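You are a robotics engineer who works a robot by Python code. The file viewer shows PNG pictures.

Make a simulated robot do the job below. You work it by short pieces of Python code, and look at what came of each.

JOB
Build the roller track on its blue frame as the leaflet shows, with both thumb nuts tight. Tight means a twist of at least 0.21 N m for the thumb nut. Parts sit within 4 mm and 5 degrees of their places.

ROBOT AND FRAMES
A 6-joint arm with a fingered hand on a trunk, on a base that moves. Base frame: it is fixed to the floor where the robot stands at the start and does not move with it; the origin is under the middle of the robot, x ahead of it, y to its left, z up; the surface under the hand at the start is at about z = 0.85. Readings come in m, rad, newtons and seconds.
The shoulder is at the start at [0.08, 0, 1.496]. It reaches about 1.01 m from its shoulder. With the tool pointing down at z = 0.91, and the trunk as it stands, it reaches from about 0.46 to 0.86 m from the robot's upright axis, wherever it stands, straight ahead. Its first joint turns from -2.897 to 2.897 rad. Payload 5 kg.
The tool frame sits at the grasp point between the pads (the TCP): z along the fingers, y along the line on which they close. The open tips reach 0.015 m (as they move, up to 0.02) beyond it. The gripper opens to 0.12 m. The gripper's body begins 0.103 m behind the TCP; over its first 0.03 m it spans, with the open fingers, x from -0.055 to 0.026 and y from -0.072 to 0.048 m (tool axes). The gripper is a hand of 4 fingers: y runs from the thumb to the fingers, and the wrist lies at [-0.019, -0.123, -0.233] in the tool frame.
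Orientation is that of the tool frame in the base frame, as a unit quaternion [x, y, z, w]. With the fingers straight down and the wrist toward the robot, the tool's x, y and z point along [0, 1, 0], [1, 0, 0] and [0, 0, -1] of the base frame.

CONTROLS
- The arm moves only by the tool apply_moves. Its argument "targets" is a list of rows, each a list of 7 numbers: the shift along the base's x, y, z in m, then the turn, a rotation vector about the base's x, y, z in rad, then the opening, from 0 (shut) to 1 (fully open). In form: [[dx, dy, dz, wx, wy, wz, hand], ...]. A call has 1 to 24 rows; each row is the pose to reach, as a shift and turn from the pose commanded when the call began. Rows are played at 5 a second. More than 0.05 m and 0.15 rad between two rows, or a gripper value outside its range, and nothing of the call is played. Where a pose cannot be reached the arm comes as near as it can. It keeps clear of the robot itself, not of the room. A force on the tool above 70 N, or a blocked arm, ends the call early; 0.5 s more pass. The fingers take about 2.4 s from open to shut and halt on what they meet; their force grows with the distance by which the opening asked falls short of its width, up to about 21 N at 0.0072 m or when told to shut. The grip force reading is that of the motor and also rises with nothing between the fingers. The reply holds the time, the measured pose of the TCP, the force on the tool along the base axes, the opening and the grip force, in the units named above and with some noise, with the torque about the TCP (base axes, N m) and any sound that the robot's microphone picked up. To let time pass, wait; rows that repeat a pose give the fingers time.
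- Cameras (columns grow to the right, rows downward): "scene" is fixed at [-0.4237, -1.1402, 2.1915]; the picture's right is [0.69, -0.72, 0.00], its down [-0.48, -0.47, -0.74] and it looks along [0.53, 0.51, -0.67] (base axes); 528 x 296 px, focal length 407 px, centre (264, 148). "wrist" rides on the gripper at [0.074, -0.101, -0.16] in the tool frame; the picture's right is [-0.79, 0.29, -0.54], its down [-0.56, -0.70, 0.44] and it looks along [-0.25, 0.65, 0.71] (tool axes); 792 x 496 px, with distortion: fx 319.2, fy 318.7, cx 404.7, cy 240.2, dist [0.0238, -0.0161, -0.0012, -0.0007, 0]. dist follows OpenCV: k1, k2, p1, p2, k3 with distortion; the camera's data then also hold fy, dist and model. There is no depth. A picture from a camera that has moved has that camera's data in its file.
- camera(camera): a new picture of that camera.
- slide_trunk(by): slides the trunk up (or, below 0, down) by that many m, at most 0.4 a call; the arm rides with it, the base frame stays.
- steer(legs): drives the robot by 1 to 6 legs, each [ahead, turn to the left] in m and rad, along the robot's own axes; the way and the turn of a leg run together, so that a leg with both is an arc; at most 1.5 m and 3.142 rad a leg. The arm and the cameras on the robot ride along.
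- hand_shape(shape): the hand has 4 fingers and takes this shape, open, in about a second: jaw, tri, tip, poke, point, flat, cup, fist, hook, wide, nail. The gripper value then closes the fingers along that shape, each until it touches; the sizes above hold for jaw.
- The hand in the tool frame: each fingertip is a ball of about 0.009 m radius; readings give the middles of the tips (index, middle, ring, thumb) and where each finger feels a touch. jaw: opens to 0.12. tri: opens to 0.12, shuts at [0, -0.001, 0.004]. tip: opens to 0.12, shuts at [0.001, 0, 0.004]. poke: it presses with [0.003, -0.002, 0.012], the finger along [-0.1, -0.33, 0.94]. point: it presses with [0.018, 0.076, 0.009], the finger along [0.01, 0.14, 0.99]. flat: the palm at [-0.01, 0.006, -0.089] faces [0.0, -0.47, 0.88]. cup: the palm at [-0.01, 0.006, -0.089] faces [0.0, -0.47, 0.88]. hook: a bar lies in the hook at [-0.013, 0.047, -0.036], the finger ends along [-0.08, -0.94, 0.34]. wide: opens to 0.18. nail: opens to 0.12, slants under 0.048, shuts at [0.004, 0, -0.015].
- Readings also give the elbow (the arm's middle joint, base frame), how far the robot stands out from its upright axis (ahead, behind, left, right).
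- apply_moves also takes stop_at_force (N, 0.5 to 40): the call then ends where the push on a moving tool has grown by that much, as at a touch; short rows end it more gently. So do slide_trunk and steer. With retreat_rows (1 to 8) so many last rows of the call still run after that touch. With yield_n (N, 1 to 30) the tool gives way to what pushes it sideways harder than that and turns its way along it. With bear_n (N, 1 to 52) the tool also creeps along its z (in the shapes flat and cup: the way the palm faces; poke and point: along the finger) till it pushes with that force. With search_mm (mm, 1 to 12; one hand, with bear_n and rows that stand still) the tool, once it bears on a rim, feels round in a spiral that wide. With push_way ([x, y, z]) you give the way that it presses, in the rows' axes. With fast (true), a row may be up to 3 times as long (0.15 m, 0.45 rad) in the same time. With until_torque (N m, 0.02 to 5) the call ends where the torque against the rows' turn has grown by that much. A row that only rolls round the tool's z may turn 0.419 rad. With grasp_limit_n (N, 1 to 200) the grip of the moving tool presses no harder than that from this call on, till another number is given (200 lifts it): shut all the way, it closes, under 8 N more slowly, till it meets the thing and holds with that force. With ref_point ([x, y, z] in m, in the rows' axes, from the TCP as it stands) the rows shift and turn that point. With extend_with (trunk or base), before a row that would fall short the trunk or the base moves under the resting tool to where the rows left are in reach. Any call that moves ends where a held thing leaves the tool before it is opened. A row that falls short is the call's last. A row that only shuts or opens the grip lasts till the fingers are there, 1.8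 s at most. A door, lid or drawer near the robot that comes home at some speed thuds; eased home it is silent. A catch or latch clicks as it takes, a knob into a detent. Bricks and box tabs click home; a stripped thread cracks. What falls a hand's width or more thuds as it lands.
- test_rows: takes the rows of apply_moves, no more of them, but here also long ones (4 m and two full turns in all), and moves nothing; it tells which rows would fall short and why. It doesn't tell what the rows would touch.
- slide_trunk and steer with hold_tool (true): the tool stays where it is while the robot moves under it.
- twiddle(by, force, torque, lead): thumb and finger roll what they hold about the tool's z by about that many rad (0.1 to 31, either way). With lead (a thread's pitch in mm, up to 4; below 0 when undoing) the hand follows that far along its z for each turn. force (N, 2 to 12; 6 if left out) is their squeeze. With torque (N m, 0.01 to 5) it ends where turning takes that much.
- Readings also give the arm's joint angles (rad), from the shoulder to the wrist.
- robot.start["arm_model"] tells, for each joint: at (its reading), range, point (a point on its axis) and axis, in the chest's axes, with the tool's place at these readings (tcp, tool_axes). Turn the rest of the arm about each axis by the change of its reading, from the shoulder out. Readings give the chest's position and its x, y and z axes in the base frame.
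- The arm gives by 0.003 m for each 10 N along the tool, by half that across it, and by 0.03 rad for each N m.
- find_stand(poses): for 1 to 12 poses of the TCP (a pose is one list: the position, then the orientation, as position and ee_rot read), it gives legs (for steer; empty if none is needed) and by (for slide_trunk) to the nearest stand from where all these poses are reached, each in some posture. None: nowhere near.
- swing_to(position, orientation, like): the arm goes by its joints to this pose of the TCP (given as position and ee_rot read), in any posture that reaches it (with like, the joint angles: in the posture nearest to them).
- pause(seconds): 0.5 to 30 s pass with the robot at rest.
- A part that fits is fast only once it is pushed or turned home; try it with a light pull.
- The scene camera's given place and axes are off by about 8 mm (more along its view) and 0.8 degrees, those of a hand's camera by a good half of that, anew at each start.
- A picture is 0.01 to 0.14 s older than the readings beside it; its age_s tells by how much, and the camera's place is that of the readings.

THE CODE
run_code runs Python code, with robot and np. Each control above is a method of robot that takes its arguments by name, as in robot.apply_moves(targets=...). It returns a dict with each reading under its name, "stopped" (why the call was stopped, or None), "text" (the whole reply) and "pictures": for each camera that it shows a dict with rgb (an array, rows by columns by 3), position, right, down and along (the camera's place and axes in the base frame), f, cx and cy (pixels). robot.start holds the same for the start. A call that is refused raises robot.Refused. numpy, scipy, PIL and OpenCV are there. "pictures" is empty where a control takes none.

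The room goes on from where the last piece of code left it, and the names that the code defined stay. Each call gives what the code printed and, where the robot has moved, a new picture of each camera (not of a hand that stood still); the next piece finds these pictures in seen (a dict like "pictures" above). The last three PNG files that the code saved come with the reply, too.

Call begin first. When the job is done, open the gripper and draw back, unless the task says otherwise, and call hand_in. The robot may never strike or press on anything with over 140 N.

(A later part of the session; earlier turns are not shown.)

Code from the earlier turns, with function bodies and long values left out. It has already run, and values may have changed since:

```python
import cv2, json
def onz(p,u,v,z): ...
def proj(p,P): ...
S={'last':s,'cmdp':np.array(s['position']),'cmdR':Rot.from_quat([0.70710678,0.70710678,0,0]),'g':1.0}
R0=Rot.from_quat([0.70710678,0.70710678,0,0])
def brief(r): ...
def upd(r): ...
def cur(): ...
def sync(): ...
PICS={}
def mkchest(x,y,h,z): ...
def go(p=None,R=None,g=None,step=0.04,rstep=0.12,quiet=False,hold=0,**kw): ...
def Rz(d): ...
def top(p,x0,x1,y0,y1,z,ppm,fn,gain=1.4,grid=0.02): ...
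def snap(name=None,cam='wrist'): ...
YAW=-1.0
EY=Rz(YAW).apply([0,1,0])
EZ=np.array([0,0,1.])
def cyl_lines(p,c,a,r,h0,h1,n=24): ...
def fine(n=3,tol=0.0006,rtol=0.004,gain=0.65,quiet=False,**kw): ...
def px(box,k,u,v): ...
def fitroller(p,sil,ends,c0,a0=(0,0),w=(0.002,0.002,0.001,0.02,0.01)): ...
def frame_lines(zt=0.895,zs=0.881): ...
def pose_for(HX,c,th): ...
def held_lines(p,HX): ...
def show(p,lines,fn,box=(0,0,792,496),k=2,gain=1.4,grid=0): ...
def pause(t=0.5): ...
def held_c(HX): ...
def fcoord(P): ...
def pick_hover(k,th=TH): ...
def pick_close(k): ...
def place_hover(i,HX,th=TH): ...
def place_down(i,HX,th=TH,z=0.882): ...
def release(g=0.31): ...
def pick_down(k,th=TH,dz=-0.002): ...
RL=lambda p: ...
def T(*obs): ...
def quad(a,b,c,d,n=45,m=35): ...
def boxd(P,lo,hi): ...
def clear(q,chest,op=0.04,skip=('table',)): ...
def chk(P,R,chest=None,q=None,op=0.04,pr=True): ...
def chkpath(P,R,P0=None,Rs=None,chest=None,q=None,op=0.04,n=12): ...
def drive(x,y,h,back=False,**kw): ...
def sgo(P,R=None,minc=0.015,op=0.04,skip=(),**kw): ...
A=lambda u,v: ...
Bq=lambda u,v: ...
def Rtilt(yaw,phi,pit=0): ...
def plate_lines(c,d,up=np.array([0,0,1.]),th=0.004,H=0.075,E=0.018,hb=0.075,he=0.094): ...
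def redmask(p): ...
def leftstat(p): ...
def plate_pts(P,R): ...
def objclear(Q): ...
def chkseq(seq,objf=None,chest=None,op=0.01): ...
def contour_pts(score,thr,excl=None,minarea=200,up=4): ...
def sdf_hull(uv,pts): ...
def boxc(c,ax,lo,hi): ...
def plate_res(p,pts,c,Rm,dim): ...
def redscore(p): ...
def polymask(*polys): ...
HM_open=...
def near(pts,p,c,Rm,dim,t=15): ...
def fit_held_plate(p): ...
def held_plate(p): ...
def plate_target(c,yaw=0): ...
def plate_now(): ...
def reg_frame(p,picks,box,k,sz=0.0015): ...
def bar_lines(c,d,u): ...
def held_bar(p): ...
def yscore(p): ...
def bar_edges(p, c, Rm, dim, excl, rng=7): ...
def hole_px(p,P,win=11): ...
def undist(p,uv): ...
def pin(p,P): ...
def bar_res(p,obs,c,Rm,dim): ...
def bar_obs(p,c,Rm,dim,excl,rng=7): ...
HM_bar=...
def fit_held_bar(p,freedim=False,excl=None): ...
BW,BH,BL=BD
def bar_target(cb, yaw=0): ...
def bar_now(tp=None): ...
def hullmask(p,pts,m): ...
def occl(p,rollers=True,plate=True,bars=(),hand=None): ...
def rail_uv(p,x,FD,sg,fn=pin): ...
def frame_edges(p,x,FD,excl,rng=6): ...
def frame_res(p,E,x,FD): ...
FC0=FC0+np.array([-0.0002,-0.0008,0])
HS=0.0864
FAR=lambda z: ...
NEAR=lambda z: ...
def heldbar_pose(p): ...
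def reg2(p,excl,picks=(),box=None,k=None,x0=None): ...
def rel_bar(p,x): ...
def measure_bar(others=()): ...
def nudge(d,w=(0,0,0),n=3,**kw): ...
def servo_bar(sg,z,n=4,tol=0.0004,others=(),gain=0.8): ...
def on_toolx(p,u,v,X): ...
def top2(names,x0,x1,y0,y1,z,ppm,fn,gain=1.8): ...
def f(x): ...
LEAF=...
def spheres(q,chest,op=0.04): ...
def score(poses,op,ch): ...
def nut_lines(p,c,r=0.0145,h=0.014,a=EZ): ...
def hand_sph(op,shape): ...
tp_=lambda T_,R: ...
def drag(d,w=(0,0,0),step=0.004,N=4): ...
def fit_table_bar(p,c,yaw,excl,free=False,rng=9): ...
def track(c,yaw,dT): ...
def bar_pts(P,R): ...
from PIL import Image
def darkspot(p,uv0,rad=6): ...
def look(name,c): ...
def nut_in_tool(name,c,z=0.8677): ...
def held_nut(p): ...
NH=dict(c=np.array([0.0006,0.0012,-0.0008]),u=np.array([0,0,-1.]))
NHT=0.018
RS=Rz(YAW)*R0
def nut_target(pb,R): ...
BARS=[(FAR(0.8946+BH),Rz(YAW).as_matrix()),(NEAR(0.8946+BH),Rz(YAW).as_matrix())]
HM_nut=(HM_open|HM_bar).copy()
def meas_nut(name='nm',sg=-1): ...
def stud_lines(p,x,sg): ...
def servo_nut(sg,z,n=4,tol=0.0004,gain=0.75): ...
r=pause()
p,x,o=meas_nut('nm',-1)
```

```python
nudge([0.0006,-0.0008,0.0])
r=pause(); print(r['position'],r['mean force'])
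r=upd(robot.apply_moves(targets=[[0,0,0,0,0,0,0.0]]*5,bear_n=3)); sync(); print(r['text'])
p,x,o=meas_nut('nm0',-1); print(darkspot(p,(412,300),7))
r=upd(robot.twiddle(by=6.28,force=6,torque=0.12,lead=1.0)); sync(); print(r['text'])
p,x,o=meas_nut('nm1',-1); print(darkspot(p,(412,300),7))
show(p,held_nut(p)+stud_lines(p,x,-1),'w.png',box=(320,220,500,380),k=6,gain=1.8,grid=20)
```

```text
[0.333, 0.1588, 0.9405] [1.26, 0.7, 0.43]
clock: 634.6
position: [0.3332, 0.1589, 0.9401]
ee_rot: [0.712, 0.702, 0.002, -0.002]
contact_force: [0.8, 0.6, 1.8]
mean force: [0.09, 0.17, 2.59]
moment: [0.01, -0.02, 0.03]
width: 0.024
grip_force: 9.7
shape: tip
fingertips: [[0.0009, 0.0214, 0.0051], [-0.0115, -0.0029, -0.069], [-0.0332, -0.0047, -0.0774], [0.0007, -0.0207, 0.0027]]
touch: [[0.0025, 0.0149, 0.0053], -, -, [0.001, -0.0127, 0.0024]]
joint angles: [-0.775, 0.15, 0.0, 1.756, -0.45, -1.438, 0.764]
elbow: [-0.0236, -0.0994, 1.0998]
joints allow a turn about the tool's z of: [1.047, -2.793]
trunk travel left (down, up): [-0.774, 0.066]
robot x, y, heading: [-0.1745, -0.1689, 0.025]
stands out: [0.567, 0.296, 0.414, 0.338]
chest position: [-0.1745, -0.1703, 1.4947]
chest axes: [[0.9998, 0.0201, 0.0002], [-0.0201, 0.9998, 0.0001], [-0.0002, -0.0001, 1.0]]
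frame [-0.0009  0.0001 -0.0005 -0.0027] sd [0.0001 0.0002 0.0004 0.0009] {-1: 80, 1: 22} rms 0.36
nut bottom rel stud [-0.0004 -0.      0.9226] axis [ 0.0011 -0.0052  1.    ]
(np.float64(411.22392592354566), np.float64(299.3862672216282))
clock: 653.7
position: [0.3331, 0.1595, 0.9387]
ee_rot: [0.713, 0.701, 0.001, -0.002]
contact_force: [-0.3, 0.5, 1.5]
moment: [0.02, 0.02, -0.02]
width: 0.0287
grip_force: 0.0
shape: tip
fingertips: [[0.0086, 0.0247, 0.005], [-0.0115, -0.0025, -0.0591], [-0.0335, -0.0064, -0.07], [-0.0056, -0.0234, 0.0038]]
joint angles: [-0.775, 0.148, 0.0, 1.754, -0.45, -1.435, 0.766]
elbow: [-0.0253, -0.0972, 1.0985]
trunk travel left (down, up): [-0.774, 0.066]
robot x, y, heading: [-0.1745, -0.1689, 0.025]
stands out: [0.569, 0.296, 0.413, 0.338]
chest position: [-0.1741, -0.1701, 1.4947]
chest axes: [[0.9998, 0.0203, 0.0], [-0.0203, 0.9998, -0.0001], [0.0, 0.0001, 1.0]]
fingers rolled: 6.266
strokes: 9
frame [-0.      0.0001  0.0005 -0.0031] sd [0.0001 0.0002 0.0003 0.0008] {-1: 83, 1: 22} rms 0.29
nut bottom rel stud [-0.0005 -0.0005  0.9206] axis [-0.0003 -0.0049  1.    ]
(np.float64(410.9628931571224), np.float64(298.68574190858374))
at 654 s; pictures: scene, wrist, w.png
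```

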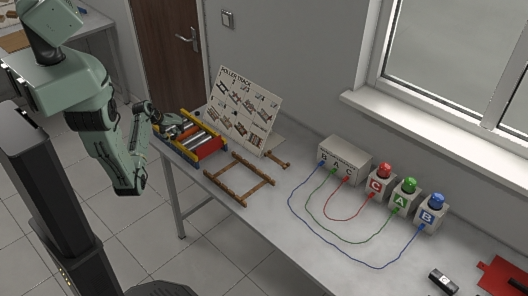

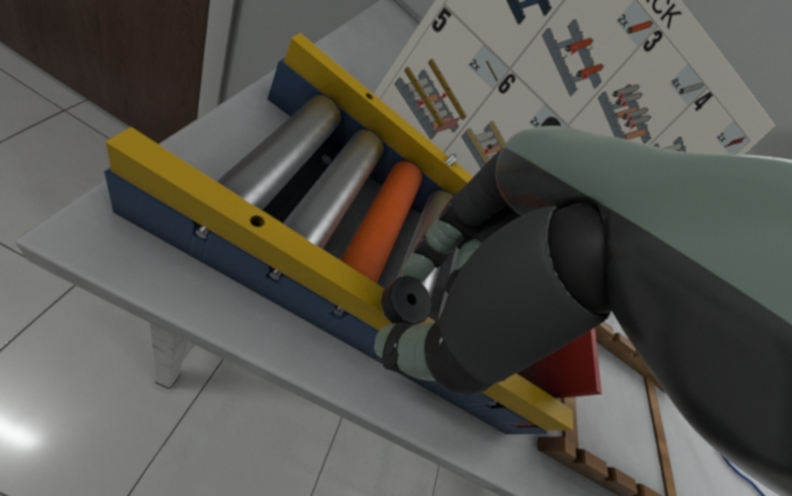

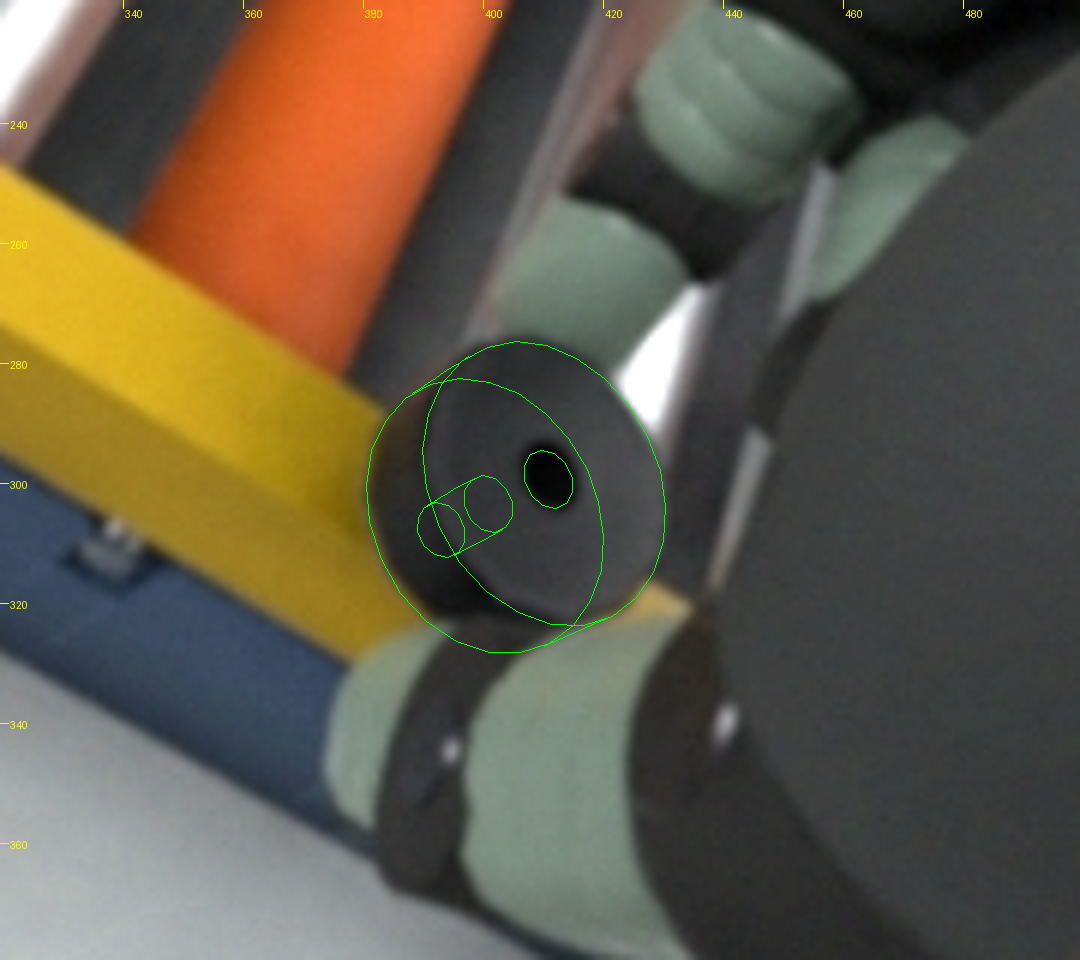

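```python
r=upd(robot.twiddle(by=18.8,force=6,torque=0.12,lead=1.0)); sync(); print(r['text'])
p,x,o=meas_nut('nm2',-1); print(darkspot(p,(412,300),7))
show(p,held_nut(p)+stud_lines(p,x,-1),'w.png',box=(320,220,500,380),k=6,gain=1.8,grid=20)
```

```text
clock: 708.4
position: [0.3334, 0.1585, 0.9365]
ee_rot: [0.72, 0.694, 0.005, -0.004]
contact_force: [0.0, 0.1, -0.2]
mean force: [0.38, 0.1, 0.16]
moment: [-0.01, 0.02, -0.02]
width: 0.036
grip_force: 0.0
shape: tip
fingertips: [[-0.0004, 0.0275, 0.0051], [-0.0117, -0.0045, -0.0559], [-0.0329, -0.0084, -0.0657], [-0.0003, -0.0281, 0.0023]]
joint angles: [-0.775, 0.148, 0.0, 1.745, -0.459, -1.429, 0.794]
elbow: [-0.025, -0.0999, 1.098]
trunk travel left (down, up): [-0.774, 0.066]
robot x, y, heading: [-0.1745, -0.1689, 0.025]
stands out: [0.572, 0.296, 0.414, 0.338]
chest position: [-0.1741, -0.17, 1.4947]
chest axes: [[0.9998, 0.0202, 0.0], [-0.0202, 0.9998, -0.0001], [0.0, 0.0001, 1.0]]
fingers rolled: 12.915
strokes: 19
stopped: the twist at the wrist rose to the torque asked for
frame [-0.0007 -0.0003 -0.0005 -0.0029] sd [0.0001 0.0002 0.0003 0.0008] {-1: 84, 1: 22} rms 0.36
nut bottom rel stud [ 0.0013 -0.0008  0.9186] axis [-0.0019 -0.0127  0.9999]
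(np.float64(409.31937622144096), np.float64(300.91660931255524))
at 709 s; pictures: scene, wrist, w.png
```

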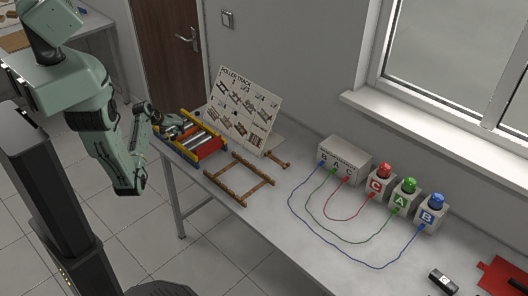

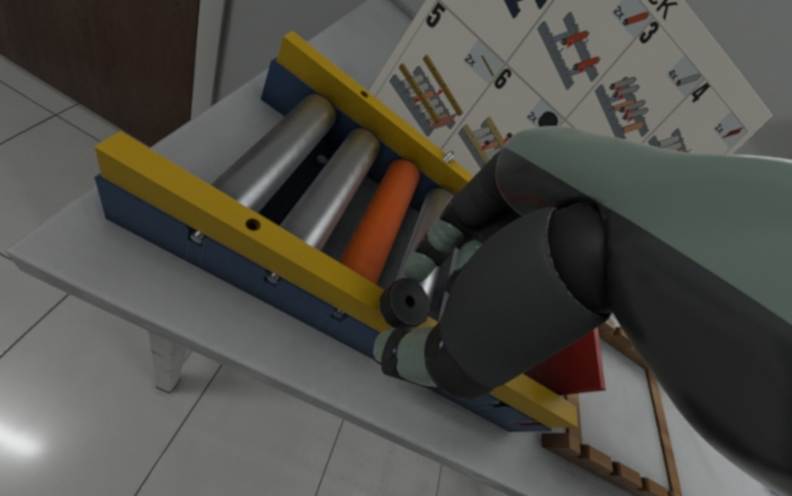

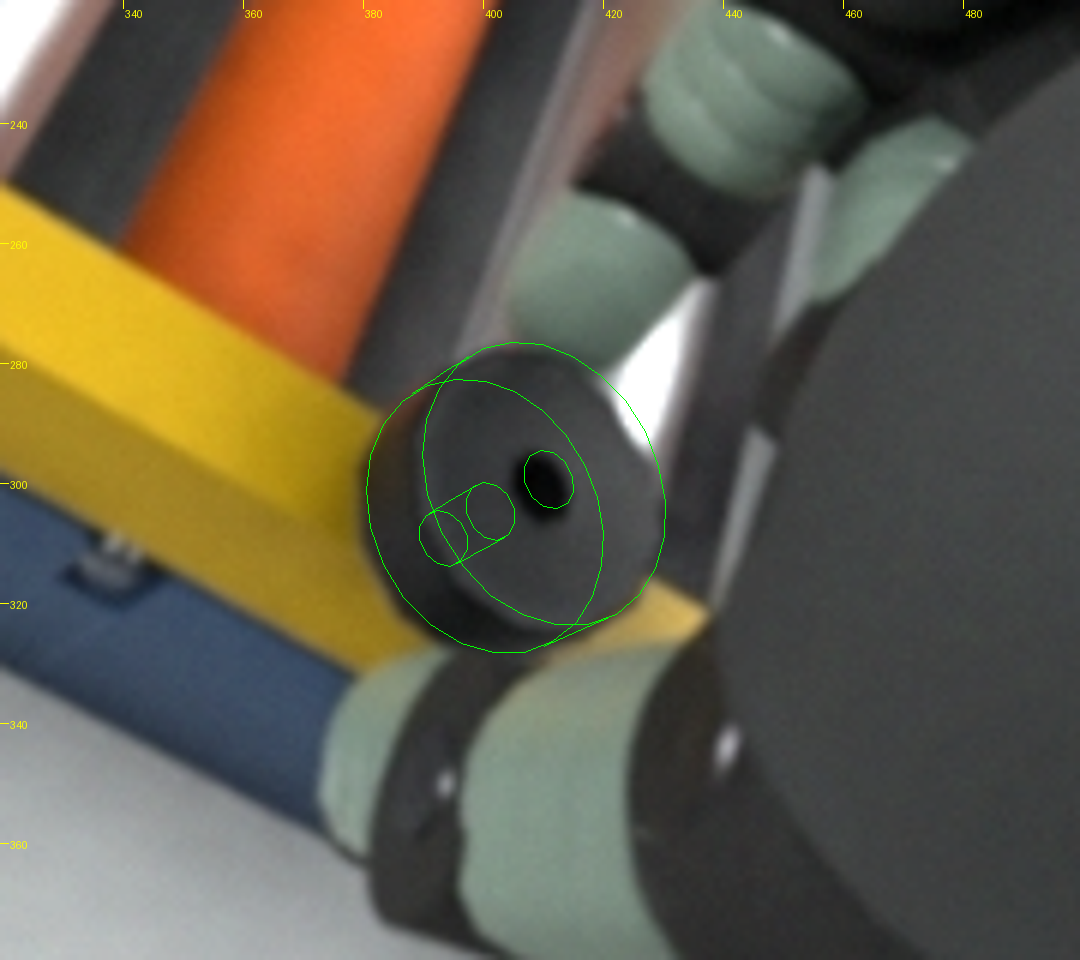

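```python
def mom(n=8):
    M=[];F=[]
    for i in range(n):
        r=robot.camera(camera='scene') if False else pause(); M.append(r['moment']); F.append(r['mean force'])
    return np.mean(M,0),np.std(M,0)/np.sqrt(n),np.mean(F,0)
S['g']=0.3
nudge([0,0.001,0],np.cross(cur()[1].apply([0,0,-1.]),EZ)*0.7)
M0,sd,F0=mom(12); print('zero',M0,sd,F0)
r=go(g=0.0,hold=3,grasp_limit_n=20); print(r['fingertips']); 
M,sd,F=mom(6); print('gripped',M-M0,F-F0); sync()
yaw0=(cur()[1]*R0.inv()).as_rotvec()[2]
for i in range(8):
    nudge([0,0,0],[0,0,-0.025],n=2)
    M,sd,F=mom(5); r=S['last']; print(i,'turn',round((cur()[1]*R0.inv()).as_rotvec()[2]-yaw0,3),'M',M-M0,'F',F-F0,r['touch'],[l for l in r['text'].split('\n') if 'sound' in l or 'heard' in l])
    if (M-M0)[2]>0.2: break
```

```text
zero [0.0025 0.005  0.0075] [0.0043 0.0055 0.0053] [-0.0033 -0.0242  0.005 ]
t 717.5 pos [0.3355, 0.1594, 0.9359] rot [0.719, 0.695, 0.001, 0.001] F [0.7, 0.8, 0.5] M [0.04, -0.03, 0.08] w 0.0232 gf 19.7 stop None
  > touch: [[0.0001, 0.0126, 0.0051], -, -, [0.0006, -0.0151, 0.003]]
[[0.001, 0.0193, 0.0048], [-0.0104, -0.0047, -0.0675], [-0.033, -0.0071, -0.0764], [-0.0017, -0.023, 0.003]]
gripped [-0.0008 -0.0433  0.0875] [0.4083 0.5992 0.1533]
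0 turn -0.021 M [ 0.0255 -0.013   0.1245] F [-0.2627  0.0062  0.063 ] [[0.0003, 0.0137, 0.0054], None, None, [0.0019, -0.0155, 0.0029]] []
1 turn -0.047 M [ 0.0035 -0.045   0.1725] F [0.2873 0.0202 0.025 ] [[0.0001, 0.0147, 0.005], None, None, [0.001, -0.0151, 0.0027]] []
2 turn -0.076 M [ 0.0015 -0.047   0.2085] F [-0.0627 -0.4798 -0.065 ] [[-0.0005, 0.0144, 0.0048], None, None, [0.0005, -0.0158, 0.0029]] []
at 731 s; pictures: scene, wrist
```

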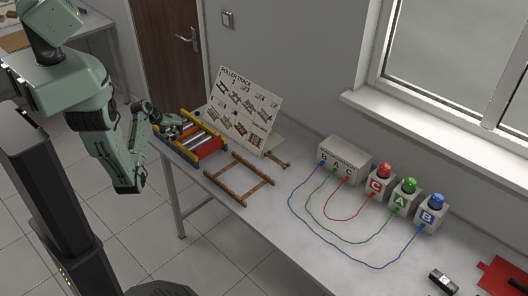

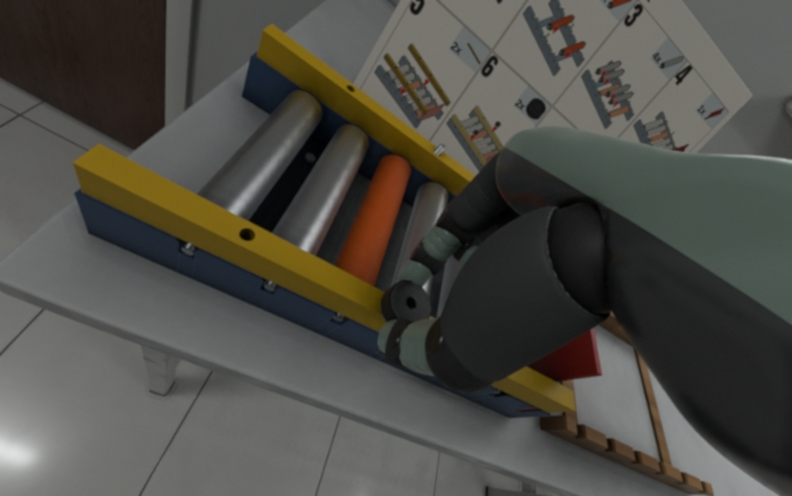

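```python
for i in range(8):
    r=nudge([0,0,0],[0,0,-0.02],n=2); snd=[l for l in r['text'].split('\n') if 'sound' in l or 'heard' in l]
    M,sd,F=mom(6); r=S['last']; print(i,'turn',round((cur()[1]*R0.inv()).as_rotvec()[2]-yaw0,3),'M',M,'F',F,r['touch'],snd)
    if M[2]>0.27 or snd: break
M,sd,F=mom(12); print('held',M,sd,F)
p=snap('t1'); x,E0=reg2(p,occl(p,bars=BARS,hand=HM_nut))
```

```text
0 turn -0.095 M [-0.005  -0.0367  0.22  ] F [-0.3217 -1.2317 -0.0517] [[0.0003, 0.0139, 0.0047], None, None, [0.0011, -0.0163, 0.0021]] []
1 turn -0.122 M [-0.005 -0.005  0.065] F [ 1.5433  1.6633 -0.8617] [[-0.0006, 0.0138, 0.0051], None, None, [-0.0005, -0.0149, 0.0037]] []
2 turn -0.143 M [-0.0017 -0.0033 -0.105 ] F [ 0.96    4.265  -0.6417] [[0.0015, 0.0133, 0.0052], None, None, [-0.0008, -0.0149, 0.003]] []
3 turn -0.161 M [ 0.02   -0.055  -0.0917] F [ 1.4083  5.28   -0.9867] [[0.0015, 0.0136, 0.005], None, None, [-0.0006, -0.015, 0.0033]] []
4 turn -0.179 M [-0.0067 -0.0433 -0.075 ] F [1.9267 4.2533 0.0733] [[0.0009, 0.0129, 0.0048], None, None, [-0.0013, -0.0157, 0.0032]] []
5 turn -0.197 M [ 0.0067 -0.0283 -0.0067] F [ 1.5033  4.1383 -0.1117] [[0.0012, 0.013, 0.0048], None, None, [-0.0001, -0.0155, 0.0029]] []
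6 turn -0.214 M [ 0.02 -0.03  0.04] F [2.9533 5.2917 0.0383] [[0.0006, 0.0129, 0.0053], None, None, [0.0, -0.0155, 0.0025]] []
7 turn -0.237 M [ 0.0083 -0.0433  0.0883] F [ 2.4083  4.6083 -0.0183] [[0.0017, 0.0127, 0.0053], None, None, [0.0, -0.0157, 0.0032]] []
held [ 0.0167 -0.025   0.1033] [0.0032 0.0052 0.0066] [2.6083 4.2117 0.0292]
frame [ 0.0004  0.0007 -0.0009 -0.0029] sd [0.0001 0.0001 0.0003 0.0009] {-1: 61, 1: 24} rms 0.28
at 765 s; pictures: scene, wrist
```

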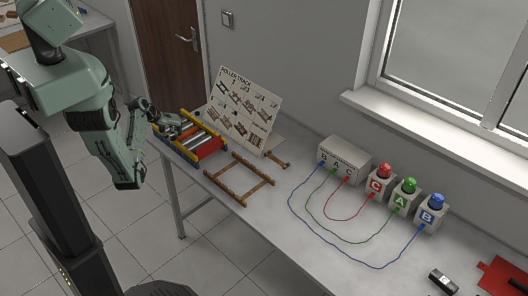

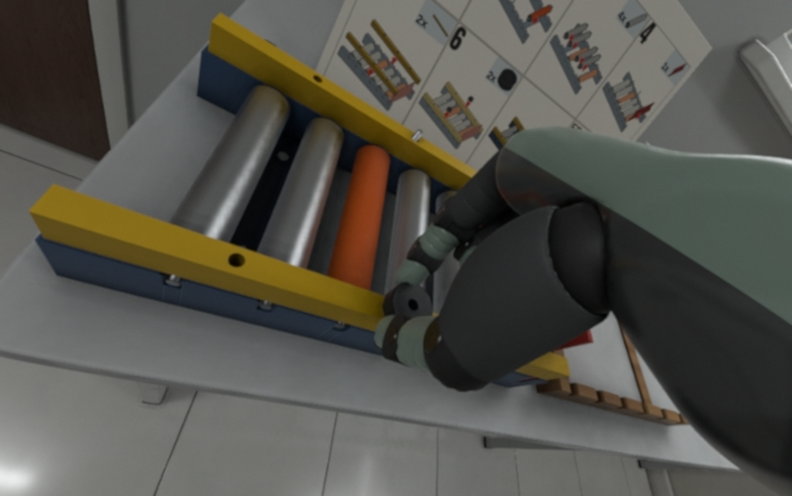

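```python
print(S['last']['text'])
r=go(g=0.33,hold=2); print(r['text'])
sync(); P=S['cmdp']
go([0.3335,0.1585,0.9365],RS,step=0.003,rstep=0.06); fine(2)
p,x,o=meas_nut('nm3',-1); print(darkspot(p,(412,300),7))
def nuttop(p,z=0.9366,k=9000):
    w=onz(p,*darkspot(p,(411,300),7),z); return top(p,w[0]-0.025,w[0]+0.025,w[1]-0.025,w[1]+0.025,z,k,None,gain=2.6,grid=0)
W=Image.new('RGB',(1350,450)); [W.paste(nuttop(PICS[n]),(450*i,0)) for i,n in enumerate(('nm2','t1','nm3'))]; W.save('w.png')
```

```text
clock: 765.3
position: [0.3345, 0.1608, 0.9348]
ee_rot: [0.796, 0.606, 0.001, 0.0]
contact_force: [2.1, 4.0, -0.2]
mean force: [2.89, 3.99, -0.05]
moment: [0.02, -0.03, 0.11]
width: 0.0219
grip_force: 19.5
shape: tip
fingertips: [[0.0035, 0.0183, 0.005], [-0.0114, -0.002, -0.0694], [-0.0331, -0.0047, -0.0781], [0.0026, -0.0216, 0.0026]]
touch: [[0.0011, 0.0129, 0.0051], -, -, [-0.0008, -0.0149, 0.0029]]
joint angles: [-0.826, 0.208, 0.0, 1.667, -0.572, -1.555, 1.03]
elbow: [-0.0145, -0.0801, 1.1021]
trunk travel left (down, up): [-0.774, 0.066]
robot x, y, heading: [-0.1745, -0.1689, 0.025]
stands out: [0.569, 0.296, 0.444, 0.338]
chest position: [-0.1722, -0.1699, 1.4952]
chest axes: [[0.9998, 0.0202, -0.0006], [-0.0202, 0.9998, -0.0008], [0.0006, 0.0008, 1.0]]
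t 768.1 pos [0.3342, 0.1609, 0.9352] rot [0.795, 0.607, 0.001, 0.002] F [0.5, 0.0, 0.2] M [0.02, 0.02, -0.02] w 0.04 gf 0.1 stop None
clock: 768.1
position: [0.3342, 0.1609, 0.9352]
ee_rot: [0.795, 0.607, 0.001, 0.002]
contact_force: [0.5, 0.0, 0.2]
mean force: [0.75, 0.64, 0.03]
moment: [0.02, 0.02, -0.02]
width: 0.04
grip_force: 0.1
shape: tip
fingertips: [[-0.0004, 0.029, 0.0052], [-0.0105, -0.004, -0.0563], [-0.0334, -0.008, -0.0652], [-0.0008, -0.03, 0.0027]]
joint angles: [-0.826, 0.209, 0.0, 1.665, -0.572, -1.553, 1.026]
elbow: [-0.0132, -0.0756, 1.102]
joints allow a turn about the tool's z of: [0.873, -3.142]
trunk travel left (down, up): [-0.774, 0.066]
robot x, y, heading: [-0.1745, -0.1689, 0.025]
stands out: [0.575, 0.296, 0.444, 0.338]
chest position: [-0.174, -0.1705, 1.4938]
chest axes: [[0.9998, 0.0202, -0.0001], [-0.0202, 0.9998, -0.0001], [0.0001, 0.0001, 1.0]]
t 770.2 pos [0.3339, 0.1571, 0.9371] rot [0.717, 0.697, 0.0, -0.001] F [0.3, 0.1, 0.2] M [0.04, -0.01, -0.01] w 0.04 gf 0.1 stop None
fine [0.3337 0.1596 0.9371] err [0.0002 0.0011 0.0006] [0.0014 0.0014 0.0005]
frame [-0.0004  0.0012 -0.     -0.002 ] sd [0.0001 0.0002 0.0004 0.0009] {-1: 78, 1: 22} rms 0.37
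nut bottom rel stud [ 0.0009 -0.0003  0.9199] axis [ 0.0025 -0.0022  1.    ]
(np.float64(409.2864534754814), np.float64(301.7711642553921))
at 772 s; pictures: scene, wrist, w.png
```

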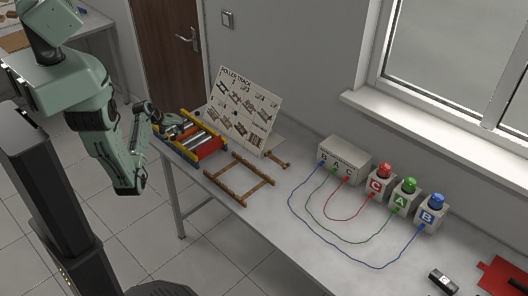

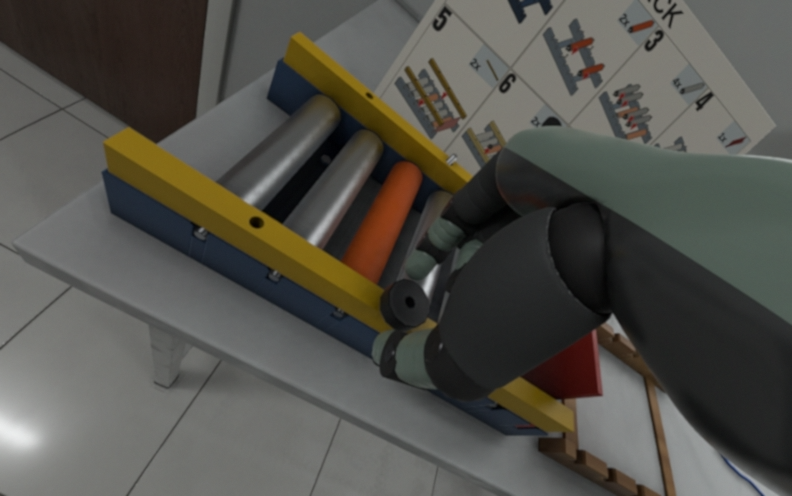

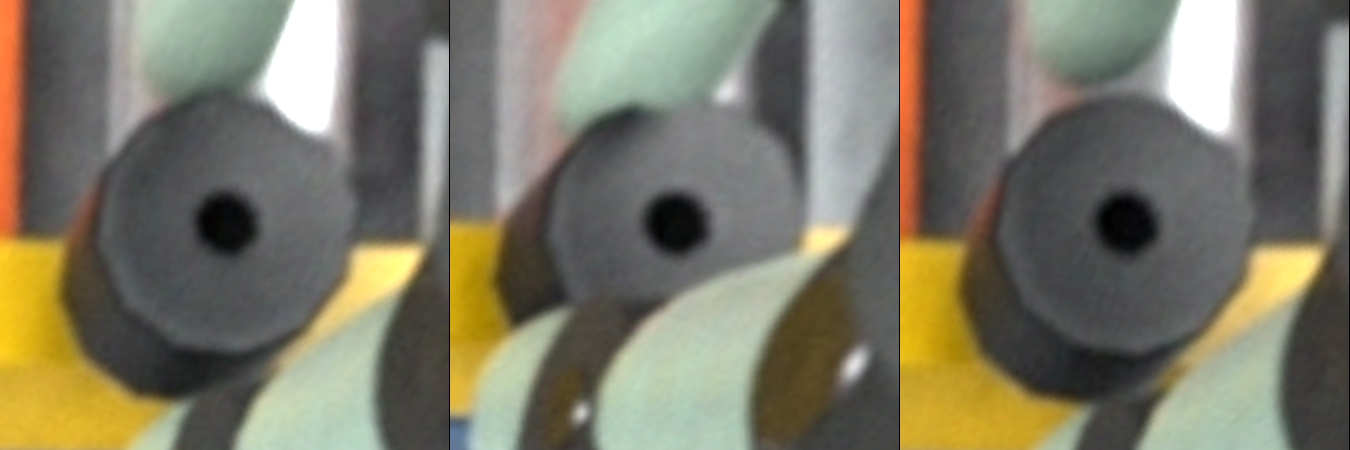

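```python
nudge([-0.0003,0.0,-0.001])
r=upd(robot.twiddle(by=1.5,force=12,torque=0.28,lead=1.0)); sync(); print(r['text'])
p,x,o=meas_nut('nm4',-1); print(darkspot(p,(412,300),7))
W=Image.new('RGB',(1350,450)); [W.paste(nuttop(PICS[n]),(450*i,0)) for i,n in enumerate(('nm2','nm3','nm4'))]; W.save('w.png')
```

```text
clock: 802.3
position: [0.3351, 0.16, 0.9359]
ee_rot: [0.578, 0.816, 0.003, 0.0]
contact_force: [0.4, 0.1, -0.3]
moment: [0.04, 0.0, 0.02]
width: 0.0455
grip_force: 0.1
shape: tip
fingertips: [[0.0008, 0.0326, 0.0052], [-0.0121, -0.0059, -0.0558], [-0.033, -0.0094, -0.065], [-0.0013, -0.0327, 0.0037]]
joint angles: [-0.681, 0.108, 0.0, 1.796, -0.223, -1.29, 0.36]
elbow: [-0.0313, -0.1146, 1.0937]
trunk travel left (down, up): [-0.774, 0.066]
robot x, y, heading: [-0.1745, -0.1689, 0.025]
stands out: [0.573, 0.296, 0.37, 0.338]
chest position: [-0.1739, -0.1704, 1.4938]
chest axes: [[0.9998, 0.0202, -0.0001], [-0.0202, 0.9998, -0.0002], [0.0001, 0.0002, 1.0]]
fingers rolled: 1.047
strokes: 2
stopped: the twist at the wrist rose to the torque asked for
frame [ 0.0014  0.0013 -0.0007  0.0003] sd [0.0002 0.0002 0.0004 0.0009] {-1: 73, 1: 20} rms 0.16
nut bottom rel stud [0.0019 0.0009 0.9195] axis [-0.0043 -0.0051  1.    ]
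(np.float64(409.8696924367937), np.float64(303.89522272581127))
at 803 s; pictures: scene, wrist, w.png
```

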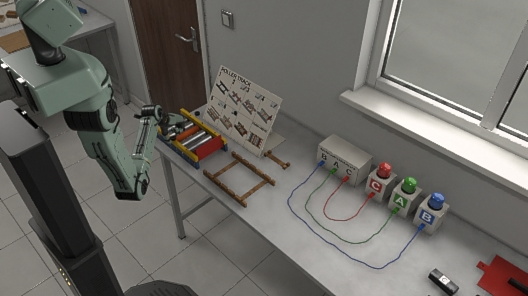

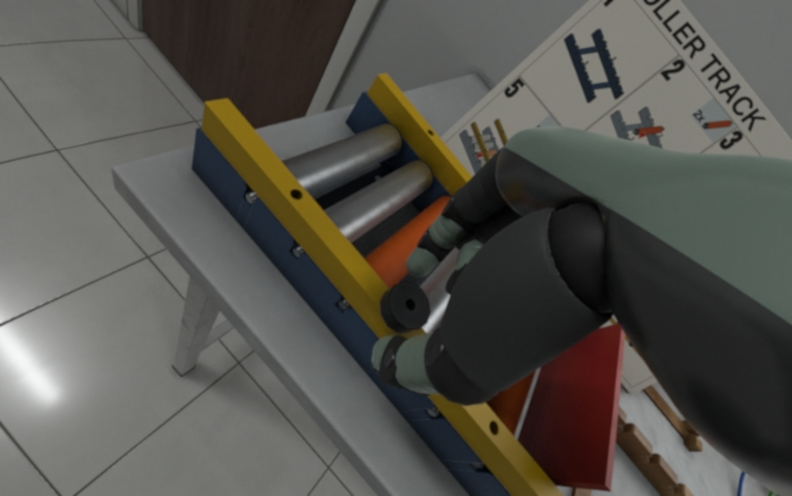

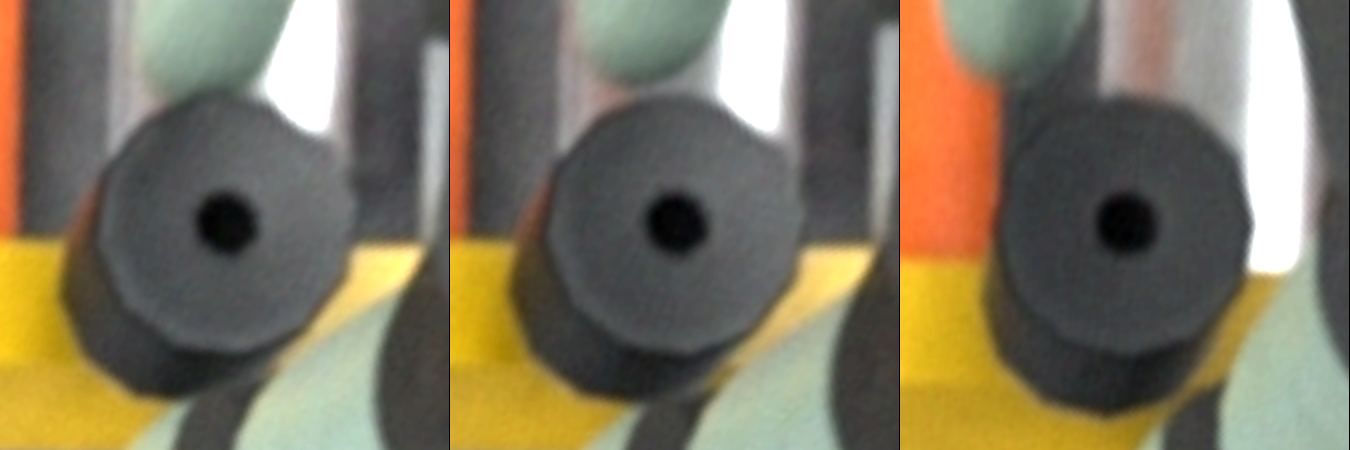

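```python
from scipy.spatial import ConvexHull
from scipy.ndimage import map_coordinates
from scipy.optimize import minimize
def nut_angle(p,z=0.9366,uv0=(411,301),pr=True):
    w=onz(p,*darkspot(p,uv0,7),z)
    g=np.log(cv2.GaussianBlur(p['rgb'].astype('f4').mean(2),(0,0),0.5)+25)
    def sc(x):
        th,dx,dy,R_,h=x; a=np.radians(th+15+30*np.arange(12)); V=w+np.c_[R_*1e-3*np.cos(a)+dx*1e-3,R_*1e-3*np.sin(a)+dy*1e-3,0*a]
        uv=proj(p,np.vstack([V,V-[0,0,h*1e-3]])); H=uv[ConvexHull(uv).vertices]; s=0;L=0
        for i in range(len(H)):
            A,B=H[i],H[(i+1)%len(H)]; d=B-A; l=np.linalg.norm(d); n=np.array([d[1],-d[0]])/l
            Q=A+np.linspace(0.05,0.95,10)[:,None]*d
            if n@(A-uv.mean(0))<0: n=-n
            o=map_coordinates(g,(Q+n*0.7).T[::-1],order=3,prefilter=False); i_=map_coordinates(g,(Q-n*0.7).T[::-1],order=3,prefilter=False)
            s+=l*np.mean(np.sqrt(np.clip(o-i_,0,None)+0.01)); L+=l
        return -s/L
    best=min((minimize(sc,[t,0,0,14.8,11],method='Nelder-Mead',options=dict(initial_simplex=np.array([t,0,0,14.8,11])+np.vstack([np.zeros(5),np.diag([3,.3,.3,.3,.5])]),xatol=0.02,fatol=1e-5)) for t in (0,7.5,15,22.5)),key=lambda s:s.fun)
    x=best.x; x[0]=(x[0]+15)%30-15
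    if pr: print('flat normal yaw',np.round(x,2),'score',round(-best.fun,3),'centre',w+[x[1]*1e-3,x[2]*1e-3,0])
    return x[0],w+[x[1]*1e-3,x[2]*1e-3,0]
nut_angle(PICS['n2d'],0.8677,(385,316)); nut_angle(PICS['n2e'],0.8677,(409,302))
nut_angle(PICS['nm1'],0.9386)
for n in ('nm2','nm3','nm4'): nut_angle(PICS[n])
```

```text
flat normal yaw [-3.6   0.54 -0.33 14.42 11.43] score 0.482 centre [ 0.5691 -0.3668  0.8677]
flat normal yaw [-2.57  0.06 -0.14 14.41 10.53] score 0.581 centre [ 0.5676 -0.3673  0.8677]
flat normal yaw [ 9.3   0.06 -0.13 14.75 10.62] score 0.397 centre [0.3347 0.1575 0.9386]
flat normal yaw [-7.49  0.06  0.01 14.76 10.14] score 0.399 centre [0.3333 0.1579 0.9366]
flat normal yaw [-7.88 -0.07  0.03 14.71 10.22] score 0.413 centre [0.3338 0.159  0.9366]
flat normal yaw [-12.15   0.23   0.14  14.7   10.67] score 0.458 centre [0.3353 0.159  0.9366]
at 803 s; pictures: none, as the robot has not moved
```

```python
def extra(r): return [l for l in r['text'].split('\n') if l.split(':')[0] not in ('clock','position','ee_rot','contact_force','mean force','moment','width','grip_force','shape','fingertips','touch','joint angles','elbow','trunk travel left (down, up)','robot x, y, heading','stands out','chest position','chest axes',"joints allow a turn about the tool's z of")]
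def torque_check(cw,yaw,goal=0.26,nmax=10,stepa=0.025):
    S['g']=0.36; R=Rz(yaw)*R0
    go(np.array([cw[0],cw[1],0.9358])-R.apply([0.0003,0.0,0]),R,step=0.003,rstep=0.06,quiet=True); fine(2)
    r=go(g=0.0,hold=2,grasp_limit_n=200); print(r['fingertips'],extra(r))
    M,sd,F=mom(3); print('gripped',M,F); sync(); y0=(cur()[1]*R0.inv()).as_rotvec()[2]; top_=0
    for i in range(nmax):
        r=nudge([0,0,0],[0,0,-stepa],n=1); Ms=[r['moment'][2]]; ex=extra(r)
        for j in range(2): r=pause(); Ms.append(r['moment'][2]); ex+=extra(r)
        m=np.mean(Ms); print(i,'turn',round((cur()[1]*R0.inv()).as_rotvec()[2]-y0,3),Ms,round(m,3),r['mean force'],r['fingertips'][0],r['fingertips'][3],ex)
        if m>goal or ex or m<top_-0.06: break
        top_=max(top_,m)
    M,sd,F=mom(6); print('held',M,sd,F)
    r=go(g=0.36,hold=2); print(extra(r)); sync()
a,cw=nut_angle(PICS['nm4'])
torque_check(cw,a+30)
pause(); p=snap('nm5'); nut_angle(p)
```

```text
flat normal yaw [-12.15   0.23   0.14  14.7   10.67] score 0.458 centre [0.3353 0.159  0.9366]
fine [0.3364 0.1583 0.9362] err [ 0.001  -0.0004  0.0004] [-0.0004  0.0028 -0.0005]
t 807.5 pos [0.3362, 0.1584, 0.9362] rot [0.589, 0.808, -0.001, -0.001] F [-1.2, 1.1, -2.3] M [0.02, -0.02, -0.01] w 0.0213 gf 20.5 stop None
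  > touch: [[0.001, 0.0128, 0.0047], -, -, [0.002, -0.0142, 0.0032]]
[[0.0009, 0.0183, 0.0055], [-0.011, -0.0037, -0.0692], [-0.0331, -0.006, -0.0786], [-0.0004, -0.0219, 0.0033]] []
gripped [-0.     -0.0133  0.0267] [-0.8333 -0.4333 -2.1133]
0 turn -0.026 [0.03, 0.05, 0.09] 0.057 [-2.05, 0.0, 0.07] [0.0009, 0.0183, 0.0055] [-0.0016, -0.0222, 0.0029] []
1 turn -0.044 [0.09, 0.07, 0.1] 0.087 [-2.43, 0.98, -0.31] [0.0009, 0.0183, 0.0055] [-0.0005, -0.0223, 0.004] []
2 turn -0.07 [0.18, 0.15, 0.19] 0.173 [-0.31, 2.36, 0.1] [0.0007, 0.0208, 0.0051] [-0.001, -0.0219, 0.0026] []
3 turn -0.088 [0.23, 0.24, 0.28] 0.25 [-1.22, 3.07, 0.56] [0.0007, 0.0208, 0.0051] [-0.001, -0.0219, 0.0026] []
4 turn -0.116 [0.21, 0.26, 0.31] 0.26 [0.68, 2.33, -0.1] [0.0007, 0.0208, 0.0051] [-0.001, -0.0219, 0.0026] []
5 turn -0.141 [0.3, 0.33, 0.31] 0.313 [1.37, 2.42, -0.32] [0.0007, 0.0208, 0.0051] [-0.001, -0.0219, 0.0026] []
held [ 0.0117 -0.01    0.335 ] [0.0093 0.0088 0.0084] [ 0.5633  1.03   -0.0083]
t 823.5 pos [0.3346, 0.1578, 0.935] rot [0.648, 0.761, 0.003, -0.001] F [-0.9, -0.3, 0.4] M [-0.01, -0.02, -0.01] w 0.0447 gf 0.1 stop None
[]
flat normal yaw [-14.19   0.06   0.1   14.63  10.6 ] score 0.458 centre [0.3345 0.1583 0.9366]
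at 824 s; pictures: scene, wrist
```

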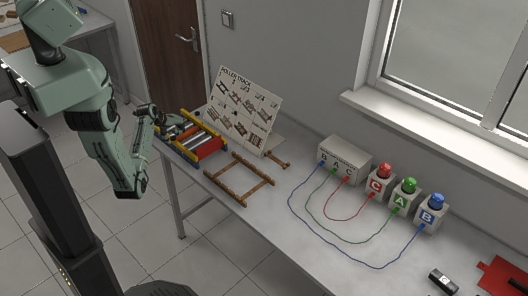

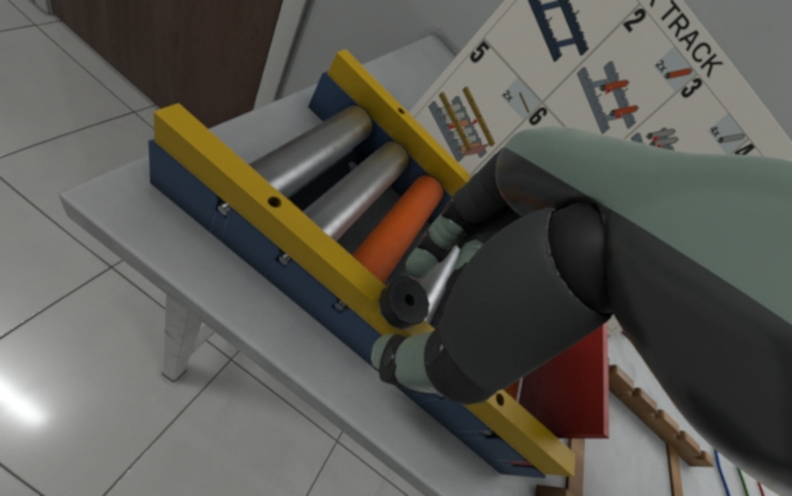

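```python
go(S['cmdp']+[0,0,0.04],step=0.01,stop_at_force=3)
sgo([0.42,0.20,1.0],Rz(10)*R0,step=0.03)
for bx in (-0.174,-0.10,-0.05):
    ch=mkchest(bx,-0.169,0.02,1.495); print(bx)
    for yw in (-15,0,15,30,45):
        print(' ',yw,end=' '); chk(np.array([0.575,0.295,0.867]),Rz(yw)*R0,ch,None,0.045)
    print(' far stud',end=' '); chk(FAR(0.936),Rz(0)*R0,ch,None,0.045)
```

```text
t 826.1 pos [0.3346, 0.1581, 0.9767] rot [0.648, 0.761, 0.004, -0.001] F [-0.3, 0.0, 0.5] M [0.0, 0.04, 0.0] w 0.0444 gf 0.0 stop None
  chk err 0.0001 marg 0.556 {'frame': (0.033, 'ttip')}
t 827.6 pos [0.4185, 0.1991, 1.0] rot [0.641, 0.768, -0.001, 0.002] F [-0.2, 0.6, -0.5] M [-0.02, -0.03, 0.0] w 0.0444 gf 0.1 stop None
-0.174
  -15 [0.575 0.295 0.867] q [-0.69  0.88  0.    0.41 -0.55 -0.94  1.18] err 0.0746 marg 0.372 {'leaf': (0.031, 'fing'), 'frame': (-0.011, 'ttip'), 'table': (0.04, 'fing'), 'brace': (0.065, 'fing')}
  0 [0.575 0.295 0.867] q [-0.66  0.87  0.    0.41 -0.45 -0.79  0.88] err 0.0599 marg 0.372 {'leaf': (0.033, 'fing'), 'frame': (-0.011, 'ttip'), 'table': (0.036, 'fing'), 'brace': (0.072, 'curl')}
  15 [0.575 0.295 0.867] q [-0.62  0.86  0.    0.41 -0.27 -0.67  0.51] err 0.0491 marg 0.372 {'leaf': (0.039, 'curl'), 'frame': (-0.011, 'thumb'), 'table': (0.036, 'fing'), 'brace': (0.067, 'curl')}
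  30 [0.575 0.295 0.867] q [-0.57  0.86  0.    0.41 -0.05 -0.61  0.09] err 0.0434 marg 0.372 {'leaf': (0.031, 'curl'), 'frame': (-0.011, 'ttip'), 'table': (0.037, 'fing'), 'brace': (0.063, 'curl')}
  45 [0.575 0.295 0.867] q [-0.53  0.87  0.    0.41  0.17 -0.63 -0.31] err 0.0508 marg 0.372 {'leaf': (0.029, 'curl'), 'frame': (-0.011, 'ttip'), 'table': (0.038, 'fing'), 'brace': (0.061, 'curl')}
 far stud [0.507 0.155 0.936] q [-0.54  0.49  0.    1.24 -0.35 -1.19  0.61] err 0.0 marg 0.821 {'leaf': (0.058, 'fing'), 'frame': (-0.009, 'ttip'), 'brace': (0.071, 'fing')}
-0.1
  -15 [0.575 0.295 0.867] q [-0.77  0.85  0.    0.41 -0.63 -0.99  1.31] err 0.0272 marg 0.372 {'leaf': (0.008, 'fing'), 'frame': (-0.02, 'thumb'), 'table': (0.024, 'fing'), 'brace': (0.056, 'curl')}
  0 [0.575 0.295 0.867] q [-0.73  0.84  0.    0.39 -0.58 -0.82  1.06] err 0.0084 marg 0.358 {'leaf': (0.011, 'curl'), 'frame': (-0.02, 'thumb'), 'table': (0.018, 'fing'), 'brace': (0.05, 'curl')}
  15 [0.575 0.295 0.867] q [-0.69  0.82  0.    0.43 -0.42 -0.69  0.69] err 0.0001 marg 0.395 {'leaf': (0.004, 'curl'), 'frame': (-0.011, 'thumb'), 'table': (0.014, 'fing'), 'brace': (0.056, 'curl')}
  30 [0.575 0.295 0.867] q [-0.64  0.78  0.    0.5  -0.13 -0.65  0.21] err 0.0 marg 0.469 {'leaf': (0.011, 'curl'), 'frame': (-0.006, 'thumb'), 'table': (0.014, 'fing'), 'brace': (0.06, 'curl')}
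  45 [0.575 0.295 0.867] q [-0.59  0.84  0.    0.39  0.19 -0.6  -0.3 ] err 0.0 marg 0.358 {'leaf': (0.015, 'curl'), 'frame': (0.001, 'thumb'), 'table': (0.014, 'fing'), 'brace': (0.062, 'curl')}
 far stud [0.507 0.155 0.936] q [-0.62  0.32  0.    1.5  -0.38 -1.3   0.65] err 0.0001 marg 0.706 {'leaf': (0.058, 'fing'), 'frame': (-0.009, 'ttip'), 'brace': (0.071, 'fing')}
-0.05
  -15 [0.575 0.295 0.867] q [-0.83  0.84  0.    0.39 -0.68 -1.02  1.41] err 0.0 marg 0.355 {'leaf': (0.011, 'curl'), 'frame': (-0.011, 'thumb'), 'table': (0.014, 'fing'), 'brace': (0.05, 'curl')}
  0 [0.575 0.295 0.867] q [-0.79  0.68  0.    0.7  -0.55 -0.98  1.03] err 0.0 marg 0.669 {'leaf': (0.004, 'curl'), 'frame': (-0.013, 'thumb'), 'table': (0.014, 'fing'), 'brace': (0.051, 'curl')}
  15 [0.575 0.295 0.867] q [-0.74  0.61  0.    0.83 -0.38 -0.89  0.66] err 0.0001 marg 0.796 {'leaf': (0.004, 'curl'), 'frame': (-0.011, 'thumb'), 'table': (0.014, 'fing'), 'brace': (0.056, 'curl')}
  30 [0.575 0.295 0.867] q [-0.69  0.58  0.    0.87 -0.15 -0.83  0.25] err 0.0 marg 0.838 {'leaf': (0.011, 'curl'), 'frame': (-0.006, 'thumb'), 'table': (0.014, 'fing'), 'brace': (0.06, 'curl')}
  45 [0.575 0.295 0.867] q [-0.63  0.6   0.    0.84  0.11 -0.81 -0.18] err 0.0 marg 0.808 {'leaf': (0.015, 'curl'), 'frame': (0.001, 'thumb'), 'table': (0.014, 'fing'), 'brace': (0.062, 'curl')}
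 far stud [0.507 0.155 0.936] q [-0.69  0.23  0.    1.64 -0.41 -1.36  0.69] err 0.0001 marg 0.643 {'leaf': (0.058, 'fing'), 'frame': (-0.009, 'ttip'), 'brace': (0.071, 'fing')}
at 828 s; pictures: scene, wrist
```

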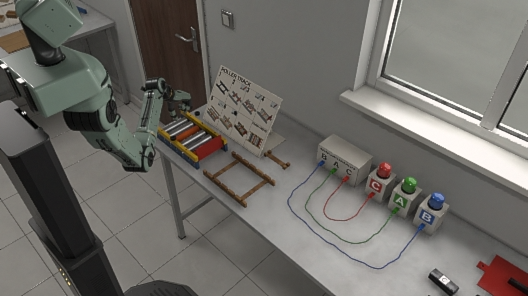

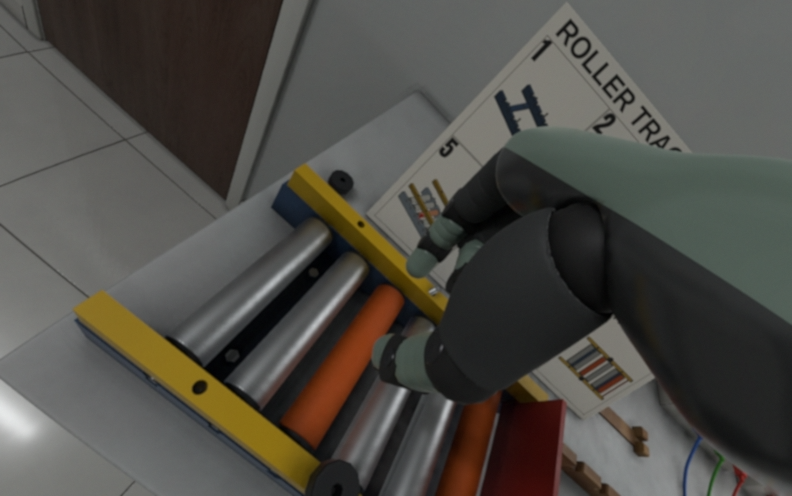

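```python
print(LEAF.data.min(0),LEAF.data.max(0))
pause(); p=snap('n1a'); uv=darkspot(p,(343,180),5); print(uv,onz(p,*uv,0.8677))
show(p,nut_lines(p,onz(p,*uv,0.8677)-[0,0,0.011],h=0.011)+[np.array([[0.58,0.252,0.85],[0.724,0.252,1.117]]),np.array([[0.58,0.252,0.85],[0.58,0.1,0.85]])],'w.png',box=(250,80,500,300),k=5,grid=20)
```

```text
[ 0.578 -0.168  0.85 ] [0.762 0.254 1.117]
(np.float64(342.6347475077546), np.float64(178.14839713882267)) [0.5865 0.3015 0.8677]
at 828 s; pictures: scene, wrist, w.png
```

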